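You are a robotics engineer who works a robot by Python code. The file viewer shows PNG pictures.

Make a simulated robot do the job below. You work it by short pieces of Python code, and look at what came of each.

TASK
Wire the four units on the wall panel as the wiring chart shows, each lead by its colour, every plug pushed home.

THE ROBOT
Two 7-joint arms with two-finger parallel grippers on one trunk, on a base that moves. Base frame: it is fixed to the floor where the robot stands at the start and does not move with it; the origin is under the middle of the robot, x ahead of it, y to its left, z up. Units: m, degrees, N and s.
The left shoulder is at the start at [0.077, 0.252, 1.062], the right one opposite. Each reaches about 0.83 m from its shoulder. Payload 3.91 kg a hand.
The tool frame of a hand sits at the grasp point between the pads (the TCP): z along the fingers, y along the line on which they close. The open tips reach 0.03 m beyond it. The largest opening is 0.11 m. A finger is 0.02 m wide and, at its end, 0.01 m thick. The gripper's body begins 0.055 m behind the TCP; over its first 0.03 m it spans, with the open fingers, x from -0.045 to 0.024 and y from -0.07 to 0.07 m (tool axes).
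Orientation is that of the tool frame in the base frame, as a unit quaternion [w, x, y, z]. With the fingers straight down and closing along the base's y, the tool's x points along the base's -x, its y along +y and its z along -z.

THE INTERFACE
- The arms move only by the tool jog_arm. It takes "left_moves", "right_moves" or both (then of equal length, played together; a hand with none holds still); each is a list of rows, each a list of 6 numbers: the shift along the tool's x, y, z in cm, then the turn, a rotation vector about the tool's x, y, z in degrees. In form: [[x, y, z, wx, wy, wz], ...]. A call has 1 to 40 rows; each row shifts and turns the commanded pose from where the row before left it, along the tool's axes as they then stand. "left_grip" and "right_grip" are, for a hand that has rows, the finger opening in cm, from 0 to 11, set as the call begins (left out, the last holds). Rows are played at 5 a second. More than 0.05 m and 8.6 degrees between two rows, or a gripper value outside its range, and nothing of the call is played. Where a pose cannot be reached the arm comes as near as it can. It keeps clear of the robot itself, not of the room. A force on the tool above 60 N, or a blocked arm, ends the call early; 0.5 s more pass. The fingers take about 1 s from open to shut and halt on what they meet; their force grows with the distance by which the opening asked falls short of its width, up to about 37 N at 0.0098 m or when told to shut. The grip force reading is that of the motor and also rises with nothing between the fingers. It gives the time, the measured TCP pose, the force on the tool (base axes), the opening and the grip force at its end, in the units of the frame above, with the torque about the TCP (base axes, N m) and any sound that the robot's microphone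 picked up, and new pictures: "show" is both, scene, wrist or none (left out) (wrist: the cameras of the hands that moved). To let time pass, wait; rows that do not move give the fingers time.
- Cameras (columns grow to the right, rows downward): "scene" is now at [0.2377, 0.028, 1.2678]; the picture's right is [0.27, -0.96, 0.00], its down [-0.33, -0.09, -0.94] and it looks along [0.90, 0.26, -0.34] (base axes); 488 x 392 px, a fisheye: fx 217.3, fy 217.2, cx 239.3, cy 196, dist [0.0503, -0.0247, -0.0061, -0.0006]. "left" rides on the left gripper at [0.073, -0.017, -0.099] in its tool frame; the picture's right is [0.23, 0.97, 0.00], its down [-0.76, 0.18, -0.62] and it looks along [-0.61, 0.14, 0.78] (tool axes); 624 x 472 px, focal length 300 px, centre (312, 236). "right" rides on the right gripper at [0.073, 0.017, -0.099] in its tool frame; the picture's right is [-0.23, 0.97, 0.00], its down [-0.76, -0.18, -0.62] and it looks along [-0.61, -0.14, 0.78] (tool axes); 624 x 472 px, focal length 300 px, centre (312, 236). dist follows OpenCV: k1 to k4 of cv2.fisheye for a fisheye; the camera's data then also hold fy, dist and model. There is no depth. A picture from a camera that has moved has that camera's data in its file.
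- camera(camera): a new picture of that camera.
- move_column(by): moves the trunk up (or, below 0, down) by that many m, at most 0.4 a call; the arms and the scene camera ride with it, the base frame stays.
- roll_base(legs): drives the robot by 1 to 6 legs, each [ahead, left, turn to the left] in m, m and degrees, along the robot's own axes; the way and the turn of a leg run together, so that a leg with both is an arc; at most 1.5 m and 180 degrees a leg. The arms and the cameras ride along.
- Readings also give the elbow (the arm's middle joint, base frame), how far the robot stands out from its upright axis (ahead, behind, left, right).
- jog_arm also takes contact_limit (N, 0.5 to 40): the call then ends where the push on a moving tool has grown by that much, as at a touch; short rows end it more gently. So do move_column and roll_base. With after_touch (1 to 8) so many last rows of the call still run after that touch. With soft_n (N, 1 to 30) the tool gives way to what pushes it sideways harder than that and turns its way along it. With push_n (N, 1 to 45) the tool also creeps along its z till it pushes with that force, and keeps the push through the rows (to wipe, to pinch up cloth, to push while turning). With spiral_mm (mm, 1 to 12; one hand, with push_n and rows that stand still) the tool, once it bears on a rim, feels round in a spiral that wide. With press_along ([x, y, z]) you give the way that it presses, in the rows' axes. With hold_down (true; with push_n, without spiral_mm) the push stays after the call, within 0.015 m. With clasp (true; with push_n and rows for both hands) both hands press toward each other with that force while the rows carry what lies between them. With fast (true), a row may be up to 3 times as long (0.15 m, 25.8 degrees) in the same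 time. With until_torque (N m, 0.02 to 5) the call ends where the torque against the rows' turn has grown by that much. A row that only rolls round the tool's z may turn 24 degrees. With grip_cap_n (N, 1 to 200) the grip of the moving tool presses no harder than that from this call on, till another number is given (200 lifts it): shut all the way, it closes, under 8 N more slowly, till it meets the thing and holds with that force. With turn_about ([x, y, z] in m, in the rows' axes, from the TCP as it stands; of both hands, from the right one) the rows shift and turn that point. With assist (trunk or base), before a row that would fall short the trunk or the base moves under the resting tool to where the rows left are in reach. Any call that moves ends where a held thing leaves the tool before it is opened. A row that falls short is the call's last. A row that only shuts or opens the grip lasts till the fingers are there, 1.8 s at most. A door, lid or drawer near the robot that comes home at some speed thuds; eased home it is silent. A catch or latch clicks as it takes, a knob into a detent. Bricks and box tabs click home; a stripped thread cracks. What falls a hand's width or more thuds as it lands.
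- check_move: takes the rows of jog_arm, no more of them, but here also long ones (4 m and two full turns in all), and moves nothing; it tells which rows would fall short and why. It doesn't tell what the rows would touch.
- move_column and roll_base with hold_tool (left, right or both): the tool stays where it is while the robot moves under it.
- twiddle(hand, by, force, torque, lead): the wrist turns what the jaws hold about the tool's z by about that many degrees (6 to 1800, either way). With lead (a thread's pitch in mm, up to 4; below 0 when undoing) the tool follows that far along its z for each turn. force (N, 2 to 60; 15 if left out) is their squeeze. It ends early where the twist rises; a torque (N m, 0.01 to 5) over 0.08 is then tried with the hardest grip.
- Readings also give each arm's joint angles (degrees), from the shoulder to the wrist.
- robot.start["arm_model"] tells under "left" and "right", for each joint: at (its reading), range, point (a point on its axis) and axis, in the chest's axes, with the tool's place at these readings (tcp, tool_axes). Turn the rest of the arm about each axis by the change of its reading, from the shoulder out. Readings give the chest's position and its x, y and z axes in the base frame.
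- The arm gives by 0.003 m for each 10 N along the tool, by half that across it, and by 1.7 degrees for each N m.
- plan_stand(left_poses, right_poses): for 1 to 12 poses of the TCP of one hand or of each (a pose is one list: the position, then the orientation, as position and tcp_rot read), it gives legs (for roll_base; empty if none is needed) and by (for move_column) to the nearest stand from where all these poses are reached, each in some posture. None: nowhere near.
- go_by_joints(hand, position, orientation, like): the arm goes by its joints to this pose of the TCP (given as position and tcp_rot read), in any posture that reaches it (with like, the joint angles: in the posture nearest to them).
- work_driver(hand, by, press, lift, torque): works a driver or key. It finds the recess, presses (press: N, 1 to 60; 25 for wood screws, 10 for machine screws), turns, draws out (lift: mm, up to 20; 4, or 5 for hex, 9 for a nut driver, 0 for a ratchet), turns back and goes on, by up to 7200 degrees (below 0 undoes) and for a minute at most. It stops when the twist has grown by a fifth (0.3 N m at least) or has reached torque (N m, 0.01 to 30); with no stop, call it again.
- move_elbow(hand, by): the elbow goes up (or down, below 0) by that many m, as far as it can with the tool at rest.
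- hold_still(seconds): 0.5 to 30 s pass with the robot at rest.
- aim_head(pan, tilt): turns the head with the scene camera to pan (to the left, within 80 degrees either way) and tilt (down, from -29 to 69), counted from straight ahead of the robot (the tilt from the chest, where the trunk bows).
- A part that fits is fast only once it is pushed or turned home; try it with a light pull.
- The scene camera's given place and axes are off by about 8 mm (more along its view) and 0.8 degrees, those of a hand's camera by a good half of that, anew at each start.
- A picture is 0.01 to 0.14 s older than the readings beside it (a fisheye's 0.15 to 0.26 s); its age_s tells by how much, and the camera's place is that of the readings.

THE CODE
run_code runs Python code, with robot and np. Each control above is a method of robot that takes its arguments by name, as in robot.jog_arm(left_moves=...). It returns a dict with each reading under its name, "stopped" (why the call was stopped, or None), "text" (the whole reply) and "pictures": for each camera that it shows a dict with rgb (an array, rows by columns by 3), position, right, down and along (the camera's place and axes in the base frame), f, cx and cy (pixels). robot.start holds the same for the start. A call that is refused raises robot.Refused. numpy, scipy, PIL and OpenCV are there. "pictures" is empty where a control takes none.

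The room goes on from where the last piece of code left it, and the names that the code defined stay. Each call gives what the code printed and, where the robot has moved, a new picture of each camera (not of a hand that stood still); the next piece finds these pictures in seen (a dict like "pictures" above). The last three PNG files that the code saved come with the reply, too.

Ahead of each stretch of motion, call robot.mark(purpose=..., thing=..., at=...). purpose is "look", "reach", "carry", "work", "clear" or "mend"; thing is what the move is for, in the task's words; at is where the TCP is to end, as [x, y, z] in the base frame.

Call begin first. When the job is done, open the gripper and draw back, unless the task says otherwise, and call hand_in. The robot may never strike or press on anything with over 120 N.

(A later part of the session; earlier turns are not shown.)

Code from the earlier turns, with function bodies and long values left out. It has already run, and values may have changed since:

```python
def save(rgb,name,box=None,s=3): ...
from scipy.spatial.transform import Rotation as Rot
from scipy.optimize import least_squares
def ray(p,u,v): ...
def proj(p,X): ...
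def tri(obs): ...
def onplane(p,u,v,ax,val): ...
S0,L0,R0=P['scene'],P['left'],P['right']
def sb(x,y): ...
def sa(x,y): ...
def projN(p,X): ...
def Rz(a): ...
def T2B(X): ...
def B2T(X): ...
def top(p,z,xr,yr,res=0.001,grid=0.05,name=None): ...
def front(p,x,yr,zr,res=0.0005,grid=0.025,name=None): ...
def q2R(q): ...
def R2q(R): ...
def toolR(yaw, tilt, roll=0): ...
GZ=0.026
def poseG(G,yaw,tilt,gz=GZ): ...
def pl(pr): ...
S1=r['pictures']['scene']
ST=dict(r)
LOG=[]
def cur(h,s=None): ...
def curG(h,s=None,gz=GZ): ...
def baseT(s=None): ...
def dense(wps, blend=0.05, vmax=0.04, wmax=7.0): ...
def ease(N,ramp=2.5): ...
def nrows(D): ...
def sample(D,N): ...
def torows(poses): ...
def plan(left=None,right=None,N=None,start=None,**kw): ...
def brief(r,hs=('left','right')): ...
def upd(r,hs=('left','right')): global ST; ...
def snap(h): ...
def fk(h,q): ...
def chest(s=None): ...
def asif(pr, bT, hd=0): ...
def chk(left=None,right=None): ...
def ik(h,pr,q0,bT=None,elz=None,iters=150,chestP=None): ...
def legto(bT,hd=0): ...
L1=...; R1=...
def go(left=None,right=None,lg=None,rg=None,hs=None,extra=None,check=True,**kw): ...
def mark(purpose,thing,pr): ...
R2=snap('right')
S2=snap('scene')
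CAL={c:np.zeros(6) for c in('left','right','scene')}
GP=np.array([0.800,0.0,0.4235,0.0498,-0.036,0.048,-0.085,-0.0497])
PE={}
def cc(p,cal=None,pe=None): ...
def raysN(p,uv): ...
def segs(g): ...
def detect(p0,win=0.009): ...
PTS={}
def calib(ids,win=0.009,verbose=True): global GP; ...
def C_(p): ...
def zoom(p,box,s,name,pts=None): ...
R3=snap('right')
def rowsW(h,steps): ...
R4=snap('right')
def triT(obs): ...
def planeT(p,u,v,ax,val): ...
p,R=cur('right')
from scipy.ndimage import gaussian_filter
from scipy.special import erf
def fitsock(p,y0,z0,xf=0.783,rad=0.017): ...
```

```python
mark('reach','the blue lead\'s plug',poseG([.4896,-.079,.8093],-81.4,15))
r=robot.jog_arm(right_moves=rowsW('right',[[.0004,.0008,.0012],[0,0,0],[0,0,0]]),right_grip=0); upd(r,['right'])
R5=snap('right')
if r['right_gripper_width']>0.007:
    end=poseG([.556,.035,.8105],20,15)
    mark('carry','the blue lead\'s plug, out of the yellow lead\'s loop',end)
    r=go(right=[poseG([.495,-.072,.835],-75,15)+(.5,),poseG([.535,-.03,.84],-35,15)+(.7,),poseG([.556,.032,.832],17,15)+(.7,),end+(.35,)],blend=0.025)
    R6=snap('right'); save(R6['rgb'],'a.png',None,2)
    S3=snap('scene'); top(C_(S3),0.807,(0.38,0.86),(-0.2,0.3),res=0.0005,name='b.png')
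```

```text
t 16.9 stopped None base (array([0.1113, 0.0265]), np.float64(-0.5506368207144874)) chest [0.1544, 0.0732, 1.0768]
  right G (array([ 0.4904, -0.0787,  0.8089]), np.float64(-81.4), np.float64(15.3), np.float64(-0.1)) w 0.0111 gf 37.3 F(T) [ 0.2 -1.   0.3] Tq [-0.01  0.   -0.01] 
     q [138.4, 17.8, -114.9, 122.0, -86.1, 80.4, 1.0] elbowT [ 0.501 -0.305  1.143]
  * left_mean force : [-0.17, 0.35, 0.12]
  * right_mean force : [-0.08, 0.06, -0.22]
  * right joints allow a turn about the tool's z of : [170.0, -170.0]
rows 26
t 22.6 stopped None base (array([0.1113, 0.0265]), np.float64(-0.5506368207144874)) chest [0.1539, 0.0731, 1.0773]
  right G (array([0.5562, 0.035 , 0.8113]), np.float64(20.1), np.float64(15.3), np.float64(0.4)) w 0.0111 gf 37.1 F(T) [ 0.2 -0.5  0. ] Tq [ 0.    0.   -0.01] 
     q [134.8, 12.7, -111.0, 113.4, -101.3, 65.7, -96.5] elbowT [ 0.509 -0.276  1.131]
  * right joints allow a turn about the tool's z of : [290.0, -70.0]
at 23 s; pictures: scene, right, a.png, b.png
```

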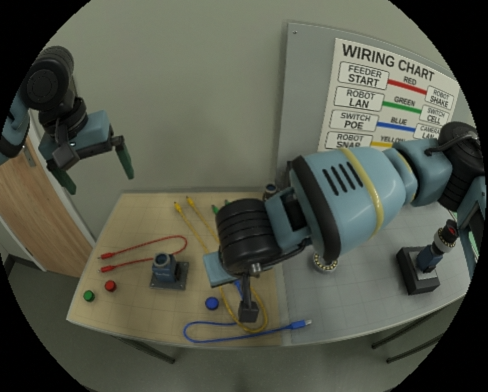

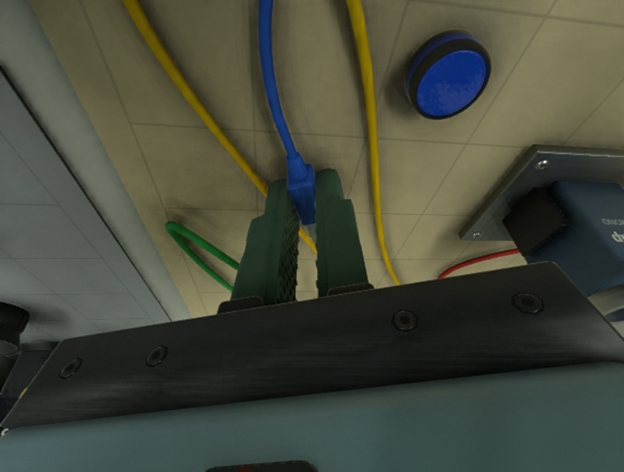

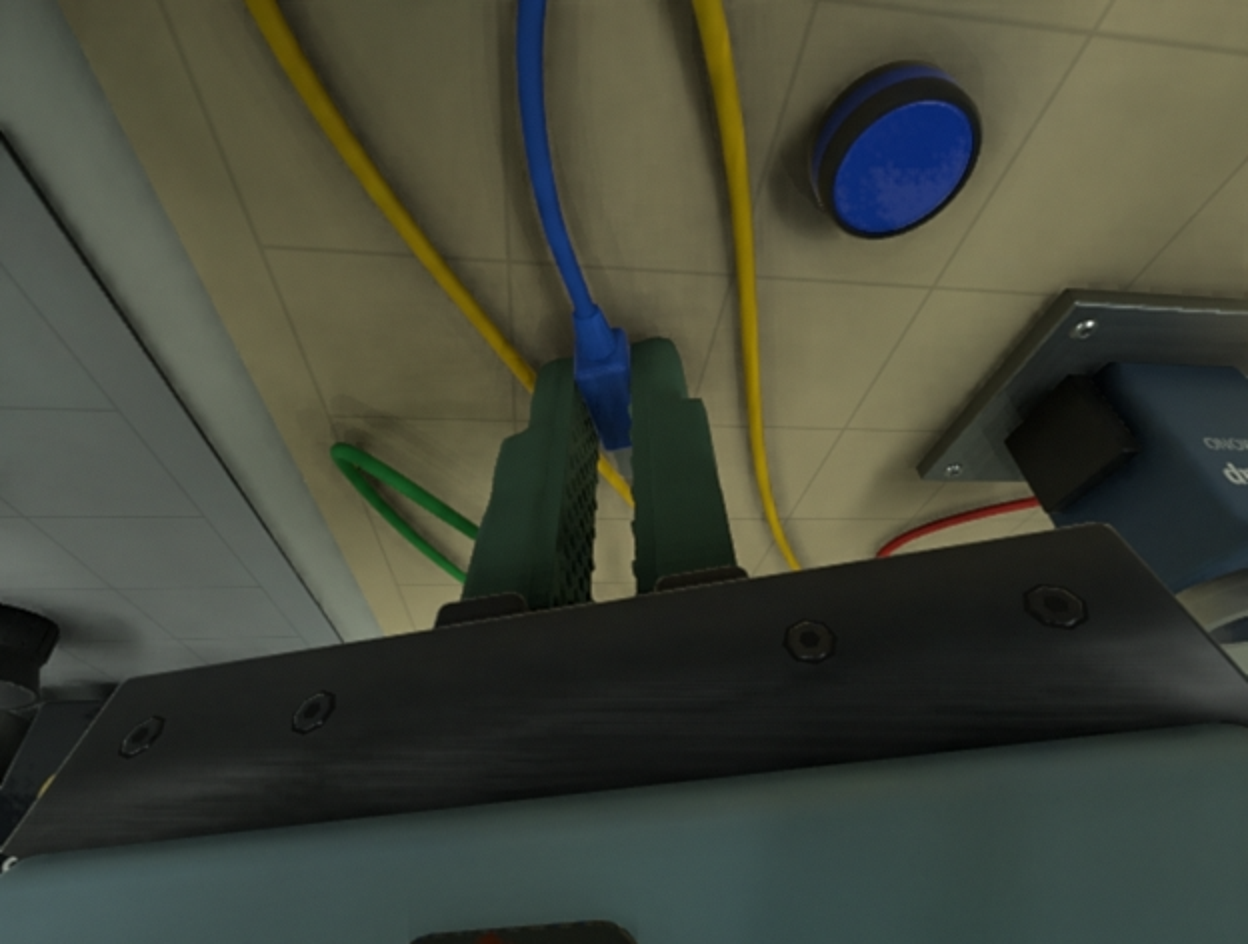

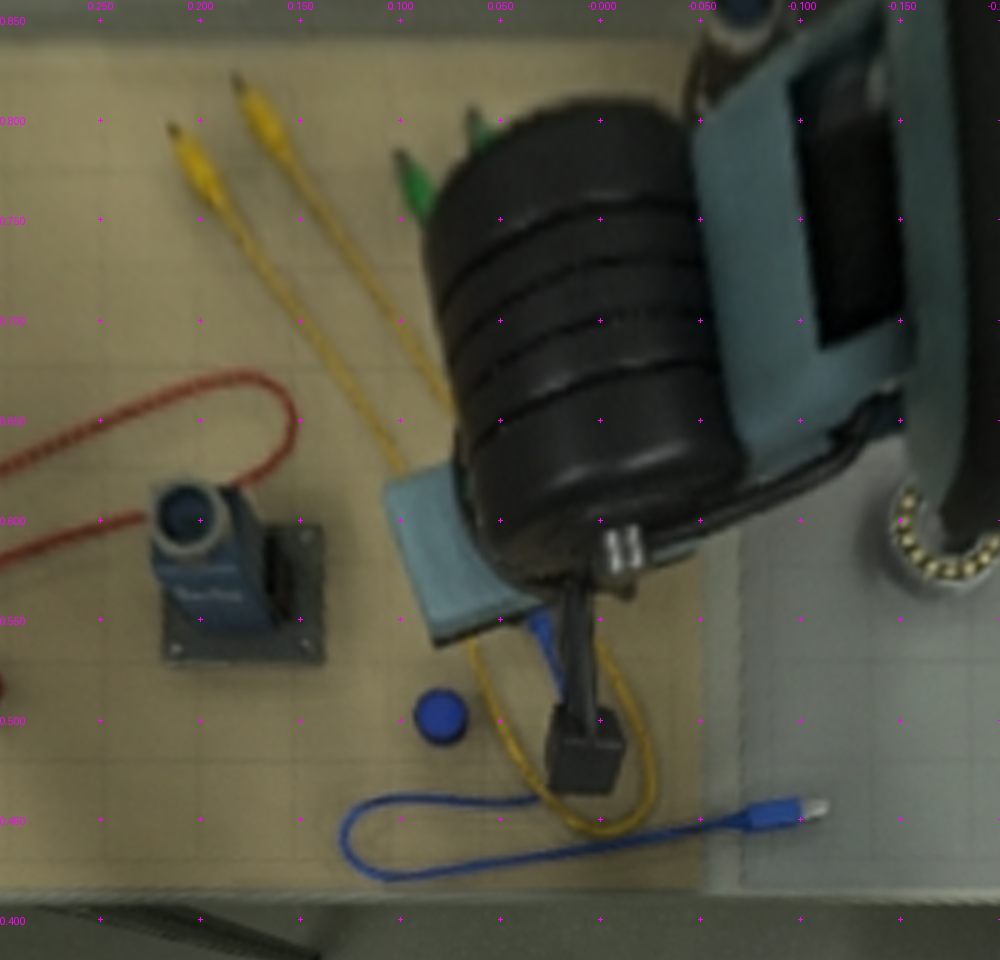

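```python
zoom(S2,(270,10,470,190),5,'a.png'); zoom(S1,(270,100,450,350),4,'b.png')
print('chart TL',triT([(S1,289.5,122.3),(S2,336,37.7)]))
print('chart BL',triT([(S1,283,218.8),(S2,318,151)]))
# door frame right edge (vertical line): intersect bearings
def bearing(p,u,v):
    o,d=ray(C_(p),u,v); return B2T(o)[:2],B2T(d)[:2]/np.linalg.norm(d[:2])
print('stand top',triT([(S1,408.5,270),(S2,453.3,230.3),(R0,212.5,281),(R1,18,204)]))
print('small cam top',triT([(S1,143,304),(S2,161.3,259.3),(L0,276,178),(R0,575,96),(R1,442,101)]))
print('lens top',triT([(S1,243.5,252.3),(R0,444,258),(R1,315,248)]))
print('hood top',triT([(S1,290.5,276.5),(R0,366.3,244.5),(R2,564,234),(R1,241,218)]))
for z in (0.05,0.15,0.3): print(z,planeT(R2,147,28,2,z),planeT(R2,115,42,2,z),planeT(R2,0,66,2,z))
```

```text
chart TL (array([ 0.85  , -0.1894,  1.2415]), array([ 0.1,  0.2, -0.1, -0.3]))
chart BL (array([ 0.8294, -0.1825,  0.9551]), array([-0. ,  0.2,  0.1, -0.3]))
stand top (array([ 0.522, -0.413,  0.974]), array([-0.5,  1.1,  0.2,  0.1,  0.6,  0.4, -1.6,  1. ]))
small cam top (array([0.5624, 0.1786, 0.8691]), array([-0.1, -0.1, -0.5,  0.1, -0.6,  0.6, -1.6, -0.4,  0.7,  0.5]))
lens top (array([ 0.7887, -0.0605,  0.8635]), array([ 0. , -0.2, -0.3,  0.4,  0.4, -0.6]))
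hood top (array([ 0.7037, -0.1917,  0.8315]), array([-0.4,  0.6,  0.2,  1.3, -0.8,  0. , -0.3, -0.4]))
0.05 [ 0.0965 -0.2534  0.05  ] [-0.0023 -0.2782  0.05  ] [-0.343  -0.3104  0.05  ]
0.15 [ 0.1386 -0.2225  0.15  ] [ 0.0504 -0.2446  0.15  ] [-0.2535 -0.2733  0.15  ]
0.3 [ 0.2017 -0.1761  0.3   ] [ 0.1295 -0.1942  0.3   ] [-0.1191 -0.2177  0.3   ]
at 23 s; pictures: a.png, b.png
```

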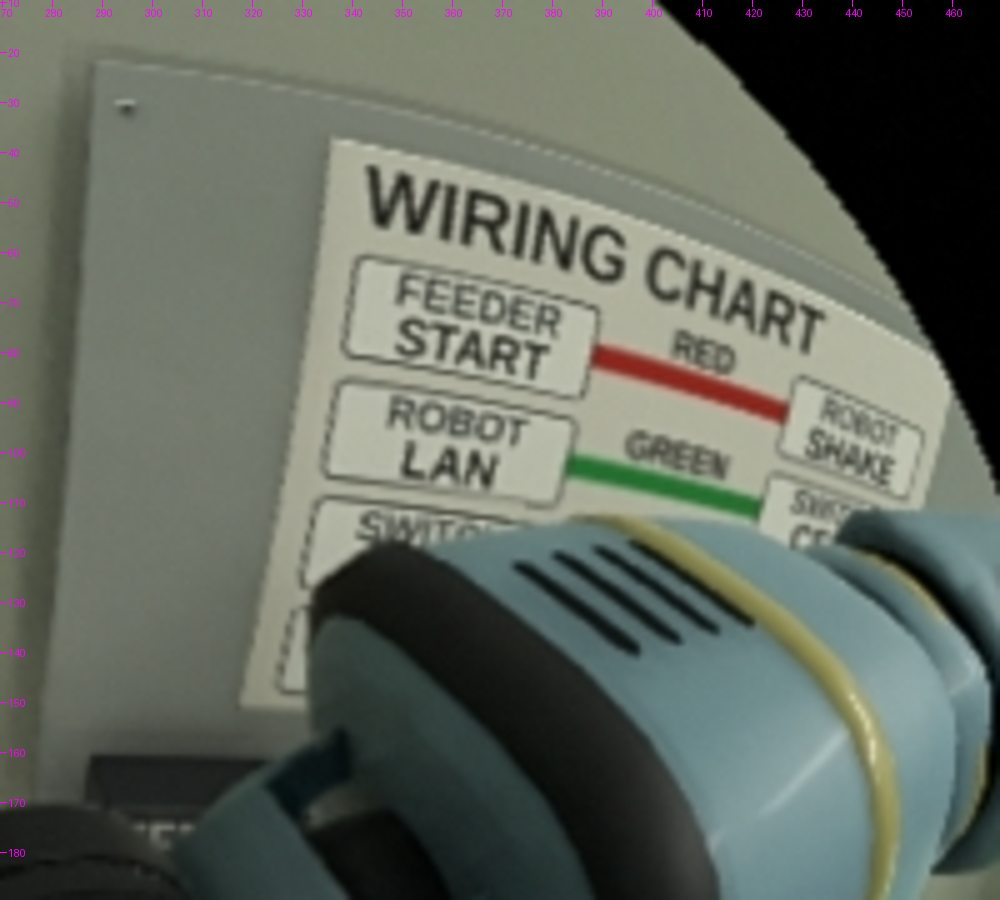

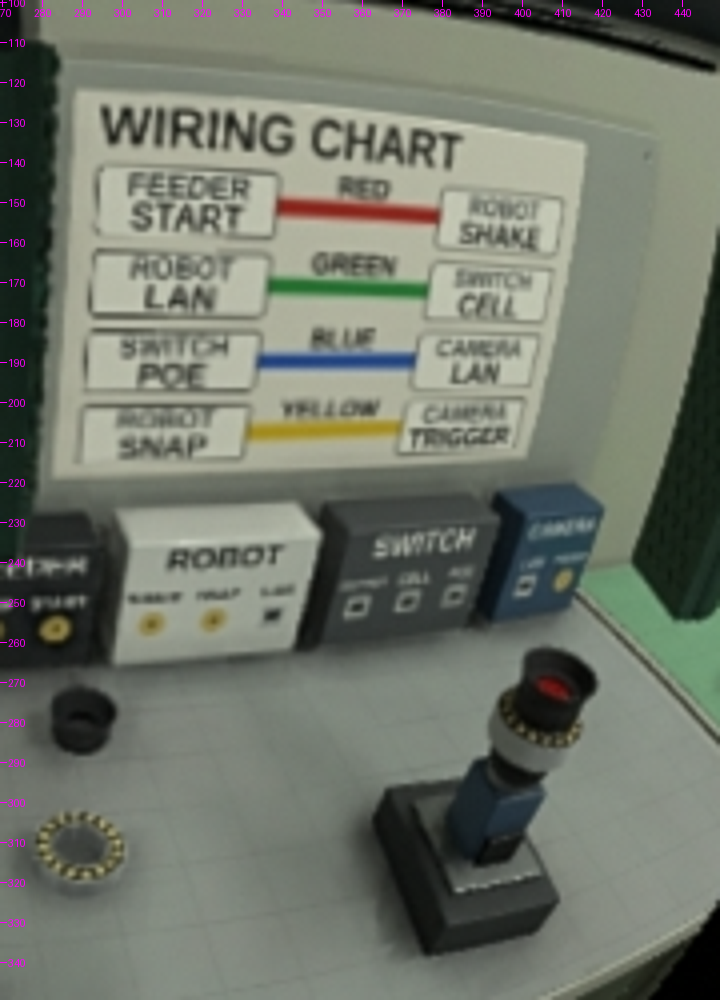

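```python
a=planeT(R1,294,231.5,2,0.805); b=planeT(R1,292,269,0,a[0]); c=planeT(R1,298.5,286,2,b[2]); print(a,b,c)
mark('clear','the blue lead\'s plug',poseG([.556,.035,.86],20,15))
r=robot.jog_arm(right_moves=[[0]*6]*2,right_grip=2.2); upd(r,['right'])
hov=poseG([.772,.152,.868],26,22)
mark('reach','the yellow lead\'s plug',hov)
r=go(right=[poseG([.556,.035,.88],20,15)+(.6,),poseG([.70,.10,.91],24,20),hov+(.7,)],blend=0.04)
print(r['stands out'])
R7=snap('right'); S4=snap('scene'); L2=snap('left')
save(R7['rgb'],'a.png',None,2)
top(C_(S4),0.807,(0.38,0.86),(-0.2,0.3),res=0.0005,name='b.png')
```

```text
[ 0.7827 -0.1061  0.805 ] [ 0.7827 -0.1048  0.9191] [ 0.8311 -0.1057  0.9191]
t 23.3 stopped None base (array([0.1113, 0.0265]), np.float64(-0.5506368207144874)) chest [0.1539, 0.073, 1.0773]
  right G (array([0.5562, 0.035 , 0.8111]), np.float64(20.1), np.float64(15.3), np.float64(0.4)) w 0.0219 gf 0.1 F(T) [0.7 0.9 0.6] Tq [ 0.   -0.02  0.  ] 
     q [134.8, 12.7, -111.0, 113.4, -101.3, 65.7, -96.5] elbowT [ 0.509 -0.276  1.131]
  * left_mean force : [-0.04, 0.34, -0.17]
  * right_mean force : [-0.18, 0.19, -0.01]
  * right joints allow a turn about the tool's z of : [290.0, -70.0]
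rows 13
t 26.8 stopped None base (array([0.1113, 0.0265]), np.float64(-0.5506368207144874)) chest [0.1554, 0.0747, 1.0751]
  right G (array([0.7723, 0.1514, 0.8695]), np.float64(25.8), np.float64(21.8), np.float64(-0.2)) w 0.0219 gf 0.1 F(T) [-0.1 -1.6 -0.1] Tq [0.   0.   0.03] 
     q [125.5, -13.9, -96.3, 42.2, -94.0, 69.0, -148.0] elbowT [ 0.499 -0.119  1.078]
  * right joints allow a turn about the tool's z of : [320.0, -20.0]
[0.68, 0.311, 0.552, 0.319]
at 27 s; pictures: scene, right, a.png, b.png
```

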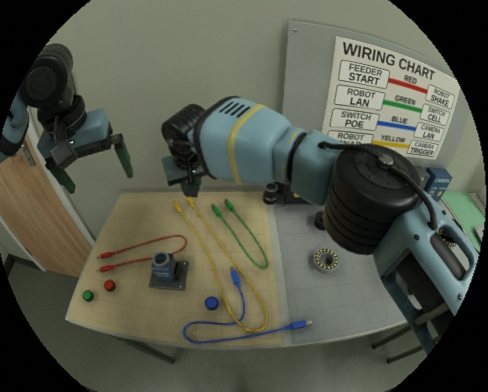

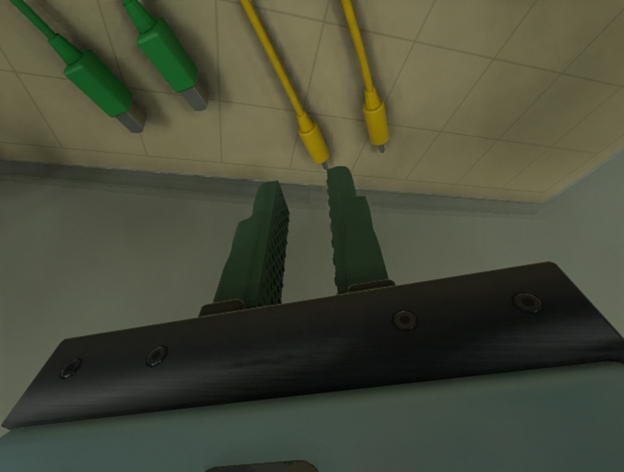

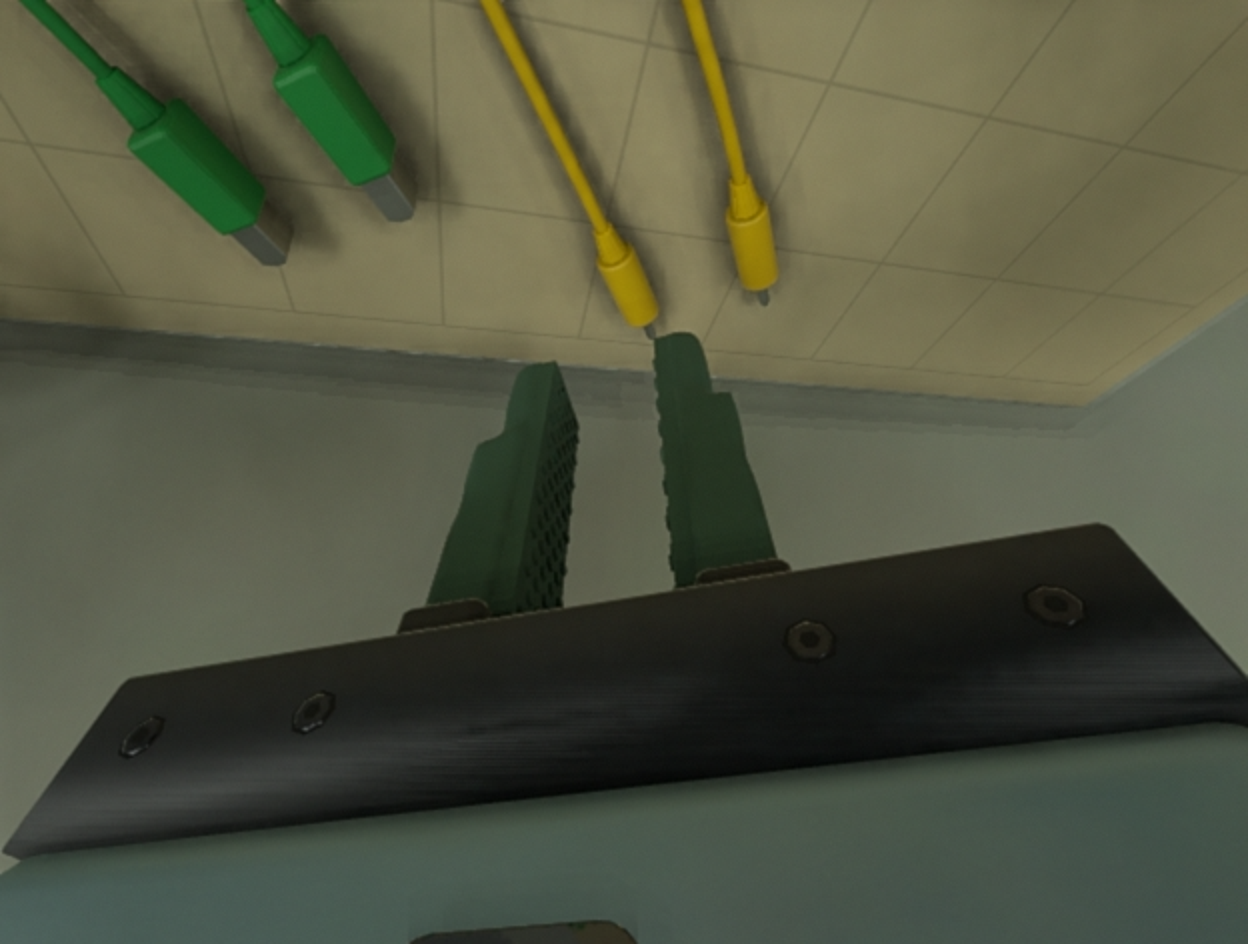

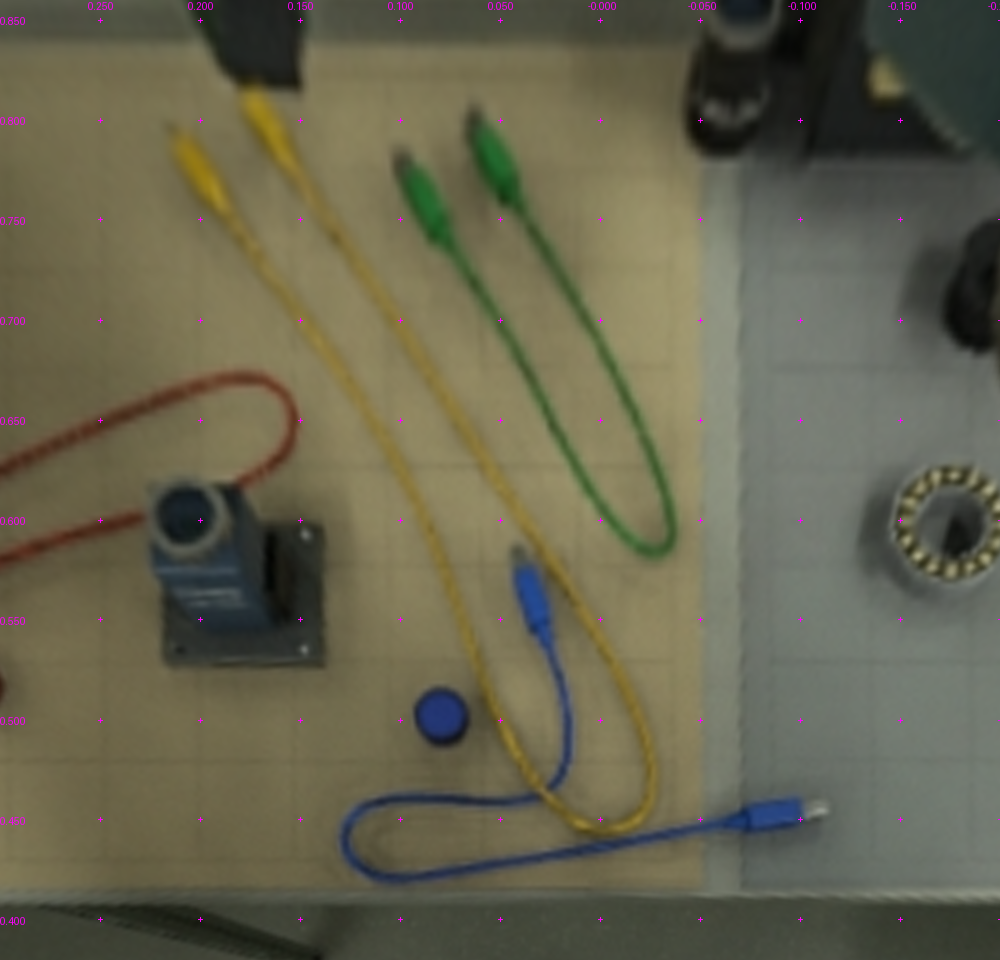

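```python
zoom(R7,(250,80,400,200),8,'a.png'); zoom(L2,(140,70,230,160),9,'b.png'); zoom(L2,(400,180,480,250),9,'c.png')
```

```text
at 27 s; pictures: a.png, b.png, c.png
```

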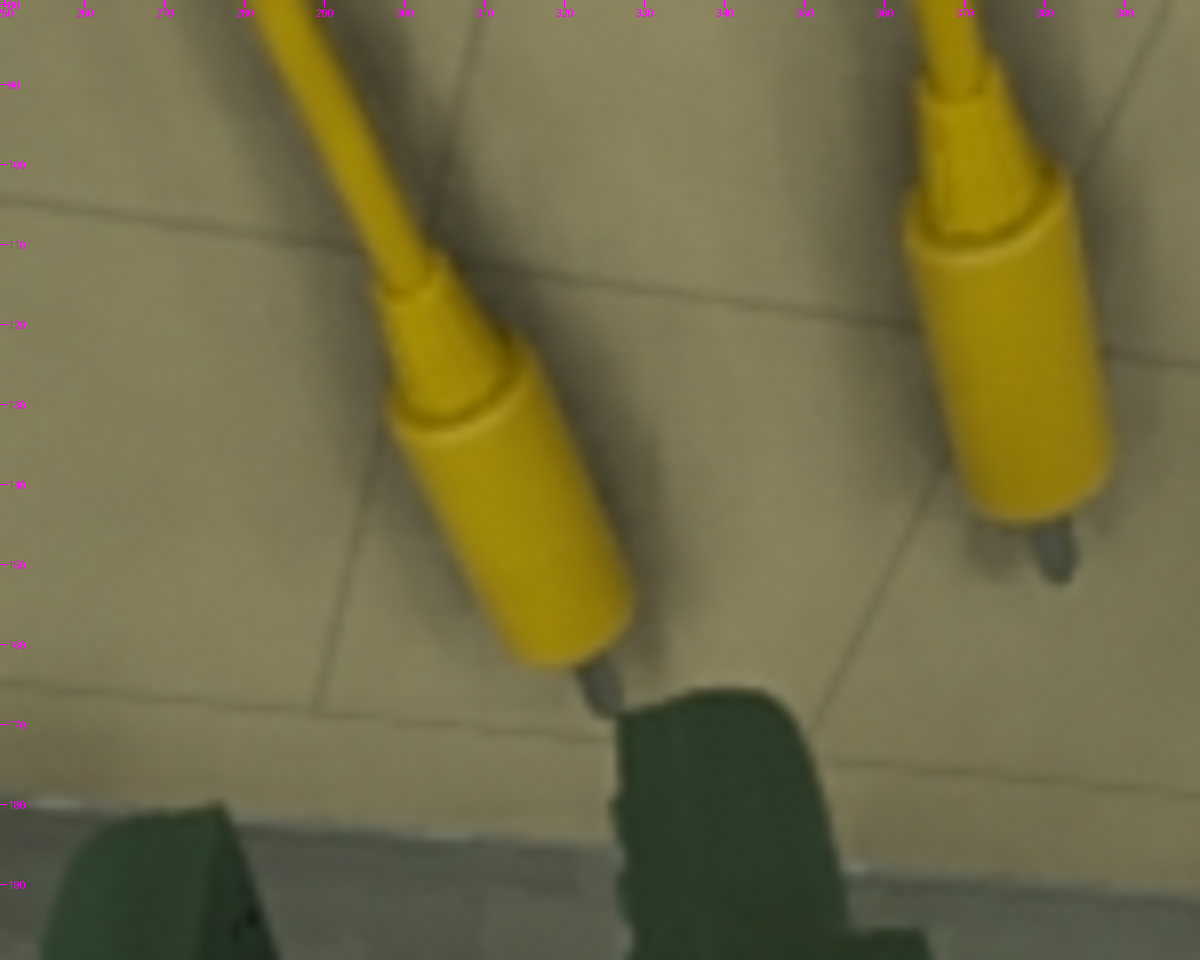

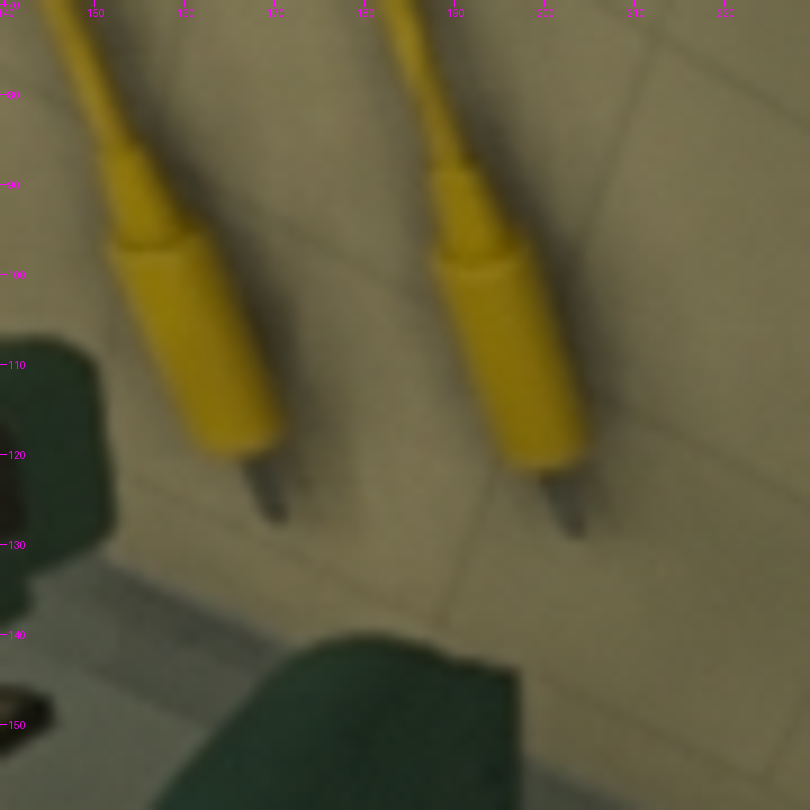

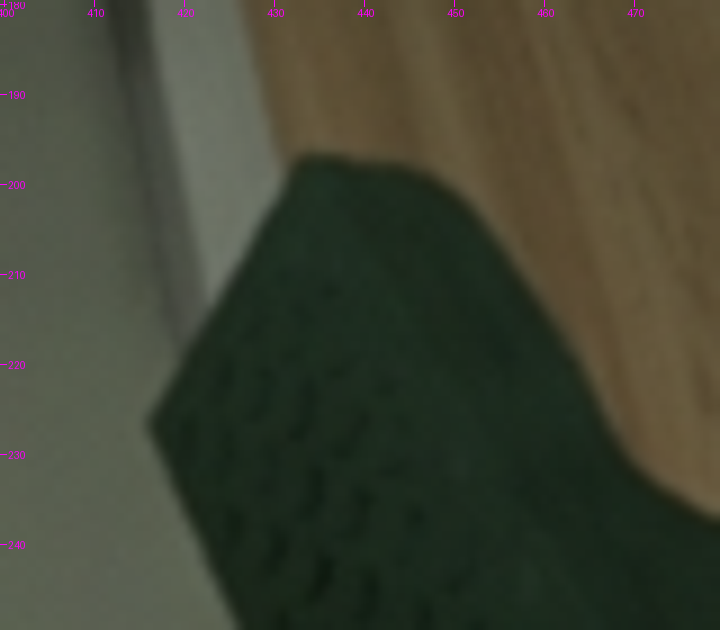

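```python
FING=[(R0,-1,.11,192,199.7),(R0,1,.11,425.2,147.3),(R4,-1,.0324,267,183),(R4,1,.0324,338,166.5),(R7,-1,.0219,277,179.7),(R7,1,.0219,326.3,168.5),(L2,-1,.11,197.3,143.8),(L2,1,.11,432.7,196.5)]
FP=np.array([0.007,0.03,0.0])
OBS={}
def calib(ids,win=0.004,verbose=1):
    global GP,FP
    for i in ids:
        if i not in OBS: OBS[i]=detect(LOG[i],win)
    ob=OBS; cams=('left','right','scene'); names=[n for n in PTS if len([o for o in PTS[n] if o[0] in ids])>1]
    PT={n:[o for o in PTS[n] if o[0] in ids] for n in names}
    X0=[tri([(cc(LOG[i]),u,v) for i,u,v in PT[n]])[0] for n in names]
    def unpack(x): return {c:x[6*i:6*i+6] for i,c in enumerate(cams)},x[18:26],x[26:29],{i:x[29+6*k:35+6*k] for k,i in enumerate(ids)},x[29+6*len(ids):].reshape(-1,3)
    def f(x,parts=False):
        cal,g,fp,pe,Xs=unpack(x); res=[(fp-[.007,.03,0])/[.001,.0007,.0007]];pp={}
        for c in cams: s=(0.006,0.014) if c=='scene' else (0.0035,0.008); res+=[cal[c][:3]/s[0],cal[c][3:]/s[1]]
        Q={i:cc(LOG[i],cal[LOG[i]['cam']],pe[i]) for i in ids}
        for i in ids:
            res+=[pe[i][:3]/0.0005,pe[i][3:]/0.0012]; o=ob[i]
            if not len(o): continue
            q=Q[i]; d=raysN(q,o[:,:2]); X=q['position']+d*((g[0]-q['position'][2])/d[:,2])[:,None]; X=B2T(X)@Rz(g[1])
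            e=np.where(o[:,2]==0,X[:,0]-(g[2]+g[3]*o[:,4]),X[:,1]-np.where(o[:,3]==0,g[4]+g[5]*o[:,4],g[6]+g[7]*o[:,4]))*1000*o[:,5]
            pp[i]=e; res.append(np.sign(e)*np.sqrt(np.log1p((e/0.4)**2))*0.4/0.25)
        for n,X in zip(names,Xs):
            e=np.concatenate([proj(Q[i],X)-[u,v] for i,u,v in PT[n]]); pp[n]=e; res.append(e/0.5)
        e=np.concatenate([proj(cc(p,cal[p['cam']]),p['tcp'][0]+p['tcp'][1]@[fp[0],s*(w+fp[2])/2,fp[1]])-[u,v] for p,s,w,u,v in FING]); pp['fing']=e; res.append(e/0.8)
        return pp if parts else np.concatenate(res)
    x0=np.concatenate([CAL[c] for c in cams]+[GP,FP]+[PE.get(i,np.zeros(6)) for i in ids]+X0)
    s=least_squares(f,x0,x_scale=1e-3,max_nfev=15); cal,g,fp,pe,Xs=unpack(s.x)
    for c in cams: CAL[c]=cal[c].copy()
    GP=g.copy(); FP=fp.copy(); PE.update(pe)
    if verbose:
        sd=np.sqrt(np.diag(np.linalg.inv(s.jac.T@s.jac)))
        for k,c in enumerate(cams): print(c,(CAL[c][:3]*1000).round(1),np.degrees(CAL[c][3:]).round(2),'sd',(sd[6*k:6*k+3]*1000).round(1),np.degrees(sd[6*k+3:6*k+6]).round(2))
        print('grid',GP,'ang',np.degrees(GP[1]),'sdz',sd[18],'FP',FP); pp=f(s.x,True); print('fing',pp['fing'].round(1))
        for i in ids:
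            if i in pp and verbose>1: print(i,LOG[i]['cam'],len(pp[i]),'med',np.median(np.abs(pp[i])).round(2),(pe[i][:3]*1000).round(1),np.degrees(pe[i][3:]).round(2))
        for n,X in zip(names,Xs): print(n,B2T(X),pp[n].round(1))
import time; t0=time.time()
IDS=[0,1,2,3,4,5,6,8,9,R6['id'],R7['id']]
calib(IDS,verbose=2); print(time.time()-t0)
PE[L2['id']]=PE[L1['id']]
for n,o in dict(y2tip=[(R7,325.6,168.5),(L2,170.3,127)],y2rear=[(R7,306.3,126),(L2,157,95.3)],y2front=[(R7,320.5,157.5),(L2,166.3,117.7)],y1tip=[(R7,382,151.3),(L2,203.5,128.7)],y1rear=[(R7,372.5,104.5),(L2,193,97.3)],y1front=[(R7,379.5,139),(L2,200,119.3)]).items(): print(n,*triT(o))
print('dia',np.linalg.norm(planeT(R7,363,108,2,.81)-planeT(R7,383,101.5,2,.81)))
```

```text
left [-3.1  0.2  3.1] [-0.43  0.34 -0.23] sd [0.3 0.7 0.6] [0.07 0.08 0.06]
right [2.2 0.3 1.1] [-0.35 -0.22  0.5 ] sd [0.2 0.6 0.5] [0.04 0.06 0.05]
scene [4.3 0.8 9.7] [ 0.3  -0.53  0.15] sd [0.8 1.  0.7] [0.1  0.08 0.07]
grid [ 0.8027  0.0003  0.4295  0.0495 -0.0373  0.0478 -0.0871 -0.0501] ang 0.01868404733751442 sdz 0.0008657326698304996 FP [0.0091 0.0294 0.0021]
fing [-0.  -1.4 -1.8 -0.1 -2.3 -1.5 -2.1 -0.8  2.4  2.5  2.5  2.7  0.5 -0.2  0.2 -0.6]
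0 left 98 med 0.05 [-0.4  0.6  0.1] [-0.03  0.   -0.02]
1 right 129 med 0.06 [-0.4 -0.1  0.5] [ 0.02 -0.04  0.04]
2 left 39 med 0.04 [-0.3  0.1  0. ] [-0.01 -0.03  0.02]
3 right 158 med 0.06 [ 1.5 -0.5 -0.8] [0.03 0.01 0.02]
4 right 31 med 0.08 [ 0.  -0.5  0.3] [ 0.01  0.03 -0.08]
5 scene 81 med 0.08 [-0.1 -0.3  0. ] [ 0.04 -0.04 -0.03]
6 scene 84 med 0.12 [0.2 0.3 0.1] [-0.04  0.04  0.03]
8 right 10 med 0.15 [0.2 0.1 0.2] [-0.02  0.03  0.  ]
9 right 8 med 0.12 [ 0.2 -0.2  0. ] [ 0.02 -0.   -0.02]
11 right 15 med 0.1 [-0.5 -0.3 -0.9] [0.01 0.01 0.04]
13 right 23 med 0.04 [ 0.1  0.3 -0.1] [-0.01  0.02  0.  ]
12.294939994812012
y2tip [0.8154 0.1791 0.8084] [ 0.1 -0.3 -0.1  0.2]
y2rear [0.7825 0.1578 0.8071] [-0.   0.3  0.1 -0.2]
y2front [0.8047 0.1725 0.809 ] [ 0.1 -0.5 -0.1  0.2]
y1tip [0.7939 0.2138 0.8083] [ 0.  -0.1 -0.   0.1]
y1rear [0.7605 0.1923 0.8085] [-0.   0.3  0.  -0.2]
y1front [0.7828 0.2066 0.8095] [ 0.1 -0.3 -0.1  0.1]
dia 0.011550449222454084
at 27 s; pictures: none, as the robot has not moved
```

```python
o=robot.camera(camera='right'); print([k for k in o]); print(o['text'][:600])
for p in LOG:
    if p['cam']!='scene':
        t,R=p['tcp']; A=np.stack([p['right'],p['down'],p['along']],1)
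        print(p['id'],p['cam'],(R.T@(p['position']-t)*1000).round(1),np.degrees(Rot.from_matrix(R.T@A).as_rotvec()).round(2))
```

```text
['stopped', 'text', 'taken', 'pictures']
taken
0 left [ 73.5 -17.8 -98.3] [-32.53 -25.78  73.61]
1 right [ 73.3  18.1 -99.1] [-27.44 -34.42  98.62]
2 left [ 72.9 -17.7 -99.5] [-32.62 -25.79  73.59]
3 right [ 72.4  16.1 -99.2] [-27.36 -34.66  98.79]
4 right [ 72.5  17.  -98.9] [-27.52 -34.59  98.8 ]
8 right [ 72.7  19.  -98. ] [-27.35 -34.64  98.66]
9 right [ 72.5  18.6 -99. ] [-27.36 -34.34  98.73]
10 right [ 72.3  15.6 -97.9] [-27.34 -34.4   98.7 ]
11 right [ 72.4  18.5 -99.2] [-27.24 -34.4   98.78]
13 right [ 74.2  17.3 -98.3] [-27.32 -34.46  98.9 ]
15 left [ 72.7 -17.5 -99.6] [-32.49 -25.73  73.62]
at 27 s; pictures: none, as the robot has not moved
```

```python
MNT={}
for h,sy in(('left',-1),('right',1)):
    Rs=[p['tcp'][1].T@np.stack([p['right'],p['down'],p['along']],1) for p in LOG if p['cam']==h]
    MNT[h]=(np.array([.0729,sy*.0174,-.0989]),Rot.from_matrix(Rs).mean().as_matrix())
    print(h,MNT[h][1].T.round(4))
def tcp_of(p):
    t,M=MNT[p['cam']]; A=np.stack([p['right'],p['down'],p['along']],1); U,_,Vt=np.linalg.svd(A); R=(U@Vt)@M.T
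    return np.array(p['position'])-R@t,R
for p in LOG:
    if p['cam']!='scene': p['tcp_read']=p['tcp']; p['tcp']=tcp_of(p)
def snap(h):
    p=robot.camera(camera=h)['pictures'][h]; p['cam']=h
    if h!='scene': p['tcp_read']=cur(h); p['tcp']=tcp_of(p)
    LOG.append(p); p['id']=len(LOG)-1; return p
def GofP(pr,gz=GZ): return B2T(pr[0]+pr[1][:,2]*gz)
for p in (R2,R3,R4,R5,R6,R7): print(GofP(p['tcp']),GofP(p['tcp_read']))
calib(IDS,verbose=2); PE[L2['id']]=PE[L1['id']]
for n,o in dict(y2tip=[(R7,325.6,168.5),(L2,170.3,127)],y2rear=[(R7,306.3,126),(L2,157,95.3)],y2front=[(R7,320.5,157.5),(L2,166.3,117.7)],y1tip=[(R7,382,151.3),(L2,203.5,128.7)],y1rear=[(R7,372.5,104.5),(L2,193,97.3)],y1front=[(R7,379.5,139),(L2,200,119.3)]).items(): print(n,*triT(o))
```

```text
left [[ 0.2298  0.9732  0.0002]
 [-0.7609  0.1798 -0.6235]
 [-0.6069  0.1432  0.7818]]
right [[-0.227   0.9739  0.0001]
 [-0.7622 -0.1776 -0.6225]
 [-0.6062 -0.1414  0.7826]]
[ 0.4829 -0.0711  0.8726] [ 0.4832 -0.0703  0.8722]
[ 0.4907 -0.0784  0.8217] [ 0.4892 -0.078   0.8223]
[ 0.4908 -0.0798  0.8081] [ 0.4893 -0.0798  0.8081]
[ 0.4888 -0.0798  0.808 ] [ 0.4904 -0.0787  0.8089]
[0.556  0.0361 0.8115] [0.5562 0.035  0.8113]
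[0.7713 0.1508 0.8683] [0.7723 0.1514 0.8695]
left [-3.3  0.5  3.4] [-0.41  0.37 -0.24] sd [0.3 0.7 0.6] [0.07 0.08 0.06]
right [ 2.6 -0.1  1.3] [-0.35 -0.19  0.49] sd [0.2 0.6 0.5] [0.04 0.06 0.05]
scene [ 4.1  0.9 10.1] [ 0.3  -0.56  0.13] sd [0.8 1.  0.7] [0.1  0.08 0.07]
grid [ 0.8023  0.0008  0.4297  0.0495 -0.0373  0.0478 -0.0871 -0.0501] ang 0.04665957761022939 sdz 0.0008648171009137813 FP [0.0089 0.0294 0.0018]
fing [ 0.5 -0.7 -0.7  0.2  0.  -0.5 -0.3  0.3  0.6  0.4  0.2  0.7  0.  -0.   0.2 -0.2]
0 left 98 med 0.05 [-0.2  0.3  0.1] [-0.02  0.   -0.03]
1 right 129 med 0.07 [-0.5  0.   0.6] [ 0.   -0.06  0.04]
2 left 39 med 0.03 [-0.1 -0.1  0.1] [ 0.   -0.01  0.02]
3 right 158 med 0.06 [ 1.3 -0.3 -0.6] [ 0.02 -0.    0.01]
4 right 31 med 0.06 [-0.2 -0.5  0.1] [ 0.01  0.02 -0.08]
5 scene 81 med 0.08 [-0.1 -0.3  0. ] [ 0.05 -0.04 -0.03]
6 scene 84 med 0.12 [0.2 0.3 0. ] [-0.04  0.04  0.03]
8 right 10 med 0.15 [0.  0.1 0. ] [-0.02  0.02  0.01]
9 right 8 med 0.1 [-0.  -0.2 -0.1] [ 0.01 -0.01 -0.02]
11 right 15 med 0.08 [-0.8 -0.1 -0.7] [0.   0.01 0.04]
13 right 23 med 0.06 [0.  0.5 0.1] [-0.02  0.01  0.  ]
y2tip [0.8155 0.1795 0.8081] [ 0.1 -0.3 -0.1  0.2]
y2rear [0.7826 0.1581 0.8068] [-0.   0.3  0.1 -0.2]
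y2front [0.8048 0.1729 0.8087] [ 0.1 -0.5 -0.1  0.2]
y1tip [0.794  0.2141 0.808 ] [ 0.  -0.1 -0.   0.1]
y1rear [0.7606 0.1927 0.8082] [-0.   0.4  0.1 -0.2]
y1front [0.7829 0.207  0.8092] [ 0.1 -0.3 -0.1  0.1]
at 27 s; pictures: none, as the robot has not moved
```

```python
EST={}
def fuse(a,b): return (a[0]+b[0])/2,Rot.from_matrix([a[1],b[1]]).mean().as_matrix()
def rawcur(h,s=None):
    s=s or ST; return np.array(s[h+'_position']),q2R(s[h+'_tcp_rot'])
def cur(h,s=None):
    if s is None and h in EST and EST[h][0]==ST['t']: return EST[h][1]
    return rawcur(h,s)
def snap(h):
    p=robot.camera(camera=h)['pictures'][h]; p['cam']=h
    if h!='scene':
        p['tcp_read']=rawcur(h); p['tcp']=fuse(tcp_of(p),p['tcp_read']); EST[h]=(ST['t'],p['tcp'])
        t,M=MNT[h]; p['position']=p['tcp'][0]+p['tcp'][1]@t; p['right'],p['down'],p['along']=(p['tcp'][1]@M).T
    LOG.append(p); p['id']=len(LOG)-1; return p
def fitpose(p,win=0.004):
    # per-picture pose correction from the mat's grid
    o=detect(p,win); g=GP
    if len(o)<4: return len(o)
    def f(x):
        q=cc(p,None,x); d=raysN(q,o[:,:2]); X=q['position']+d*((g[0]-q['position'][2])/d[:,2])[:,None]; X=B2T(X)@Rz(g[1])
        e=np.where(o[:,2]==0,X[:,0]-(g[2]+g[3]*o[:,4]),X[:,1]-np.where(o[:,3]==0,g[4]+g[5]*o[:,4],g[6]+g[7]*o[:,4]))*1000*o[:,5]
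        return np.r_[x[:3]/.0007,x[3:]/.0012,np.sign(e)*np.sqrt(np.log1p((e/0.4)**2))*0.4/0.25]
    s=least_squares(f,np.zeros(6),x_scale=1e-3); PE[p['id']]=s.x
    return len(o),(s.x[:3]*1000).round(1),np.degrees(s.x[3:]).round(2)
def truetcp(p):
    q=cc(p,PE.get(p['id'],np.zeros(6))); return tcp_of(q)
def look(h):
    p=snap(h); info=fitpose(p)
    if h!='scene': EST[h]=(ST['t'],truetcp(p)); print('look',h,p['id'],info,'G',GofP(EST[h][1]))
    return p
R7b=look('right')
def dirv(yaw): return np.array([np.cos(np.radians(yaw)),np.sin(np.radians(yaw)),0])
G=np.array([.7937,.1655,.8088])-0.0015*dirv(33)
g=poseG(G,33,18)
mark('reach','the yellow lead\'s right plug',g)
r=go(right=[poseG(G+[0,0,.03],33,18)+(.6,),g+(.35,)],blend=0.015)
R8=look('right'); zoom(R8,(220,120,400,280),6,'a.png'); print(r['stands out'])
```

```text
look right 16 (23, array([-0.2, -0.1, -0.1]), array([ 0.02, -0.02,  0.05])) G [0.7717 0.1509 0.8687]
CHECK: right hand would fall short: row 1, 2, 3, 4 (row 1: the arm would meet the robot's body; short by 0.005 m and 1.0 degrees; no clear posture reaches the last pose from here; it does with the base 0.1 m ahead and 0.0 to the left; it does with the tool turned by [23.0, -19.0, 0.0] degrees about the base axes; with assist the robot looks for a place from which the rows are in reach)
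look right 17 (23, array([-0.2, -0.2, -0.1]), array([ 0.02, -0.02,  0.06])) G [0.7717 0.1509 0.8687]
Traceback (most recent call last):
  File "code28", line 37, in <module>
    R8=look('right'); zoom(R8,(220,120,400,280),6,'a.png'); print(r['stands out'])
                                                                  ~^^^^^^^^^^^^^^
TypeError: 'NoneType' object is not subscriptable
at 27 s; pictures: scene, a.png
```

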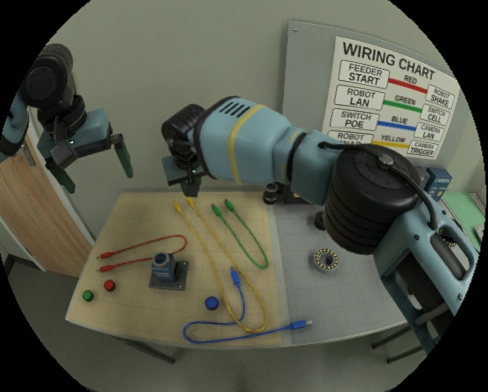

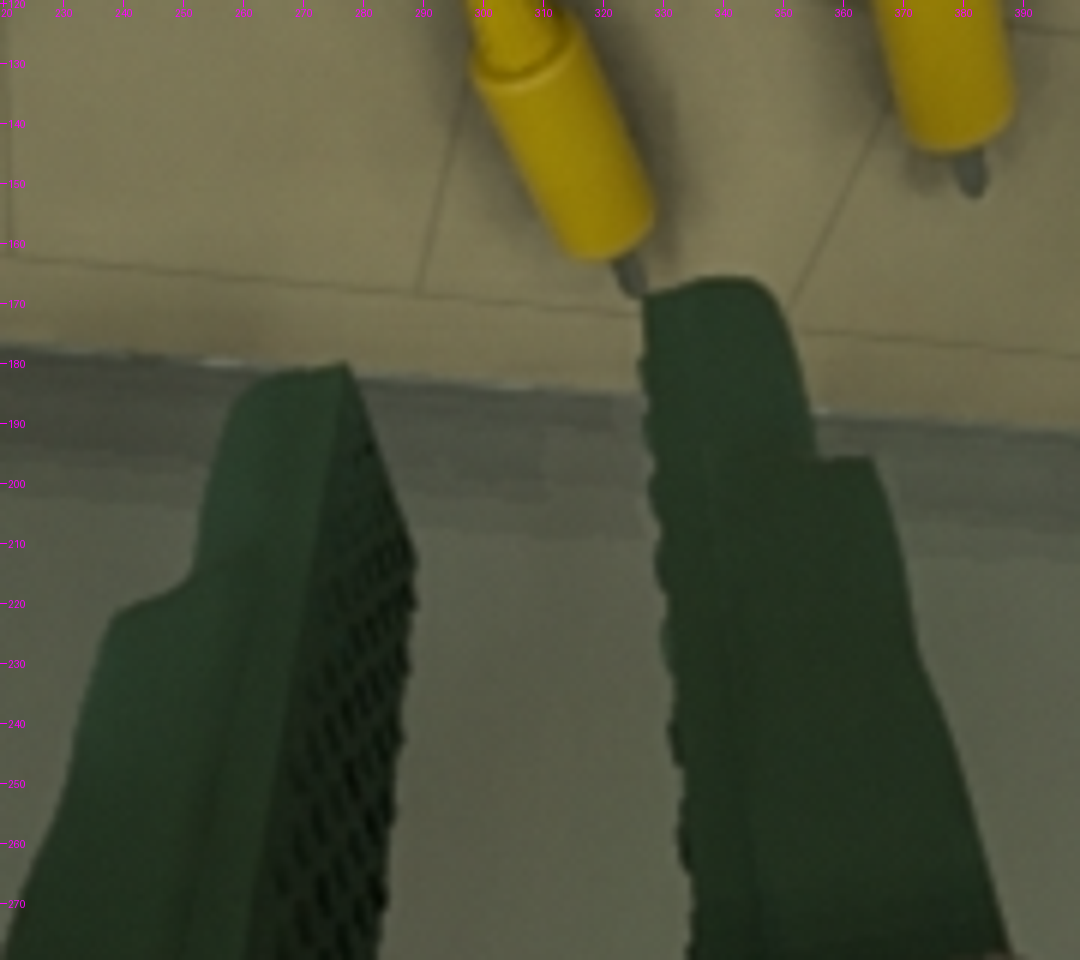

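```python
print(*[np.round(x,2) for x in ik('right',g,np.array(ST['right_joint angles']),(0.16,0.10),1.1)])
mark('reach','the yellow lead\'s right plug',g)
r=robot.roll_base(legs=[legto((0.16,0.10))],hold_tool='both'); upd(r); print(r['stands out'])
R8=look('right')
r=go(right=[poseG(G+[0,0,.03],33,18)+(.6,),g+(.35,)],blend=0.015)
R8=look('right'); zoom(R8,(220,120,400,280),6,'a.png'); print(ST['stands out'])
```

```text
[ 130.43   -1.09 -114.44   64.23  -81.06   56.39 -147.81] 0.0 [ 0.55 -0.04  1.1 ]
t 29.4 stopped None base (array([0.1587, 0.1   ]), np.float64(0.24936317928550977)) chest [0.1803, 0.1578, 1.0761]
  left G (array([0.6195, 0.2758, 1.0196]), np.float64(19.7), np.float64(15.0), np.float64(0.0)) w 0.1101 gf 0.1 F(T) [-0.1 -0.8 -0.7] Tq [ 0.02 -0.02 -0.01] 
     q [146.5, 40.9, -88.0, 117.6, 99.8, -99.0, 96.0] elbowT [0.478 0.549 1.178]
  right G (array([0.7741, 0.1517, 0.8697]), np.float64(25.8), np.float64(22.0), np.float64(-0.3)) w 0.0219 gf 0.2 F(T) [-0.5 -0.6  0.9] Tq [-0.02  0.04 -0.05] 
     q [128.7, 6.9, -98.6, 77.7, -98.4, 68.7, -131.6] elbowT [ 0.571 -0.161  1.098]
[0.633, 0.311, 0.511, 0.33]
look right 18 (23, array([-0.4, -0.6, -0.5]), array([ 0.03, -0.03,  0.07])) G [0.7729 0.1507 0.8691]
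rows 7
t 31.2 stopped None base (array([0.1587, 0.1001]), np.float64(0.24936317928550977)) chest [0.1802, 0.1577, 1.0761]
  right G (array([0.7945, 0.1665, 0.8089]), np.float64(33.2), np.float64(18.0), np.float64(0.0)) w 0.0219 gf 0.0 F(T) [-0.6  0.1 -0.5] Tq [-0.02 -0.02  0.  ] 
     q [121.6, 0.8, -99.2, 63.0, -95.6, 66.1, -148.3] elbowT [ 0.571 -0.122  1.06 ]
  * right joints allow a turn about the tool's z of : [320.0, -20.0]
look right 19 (13, array([-0.6,  0. , -1.6]), array([-0.01,  0.03,  0.04])) G [0.7928 0.1654 0.8085]
[0.664, 0.311, 0.511, 0.31]
at 31 s; pictures: scene, right, a.png
```

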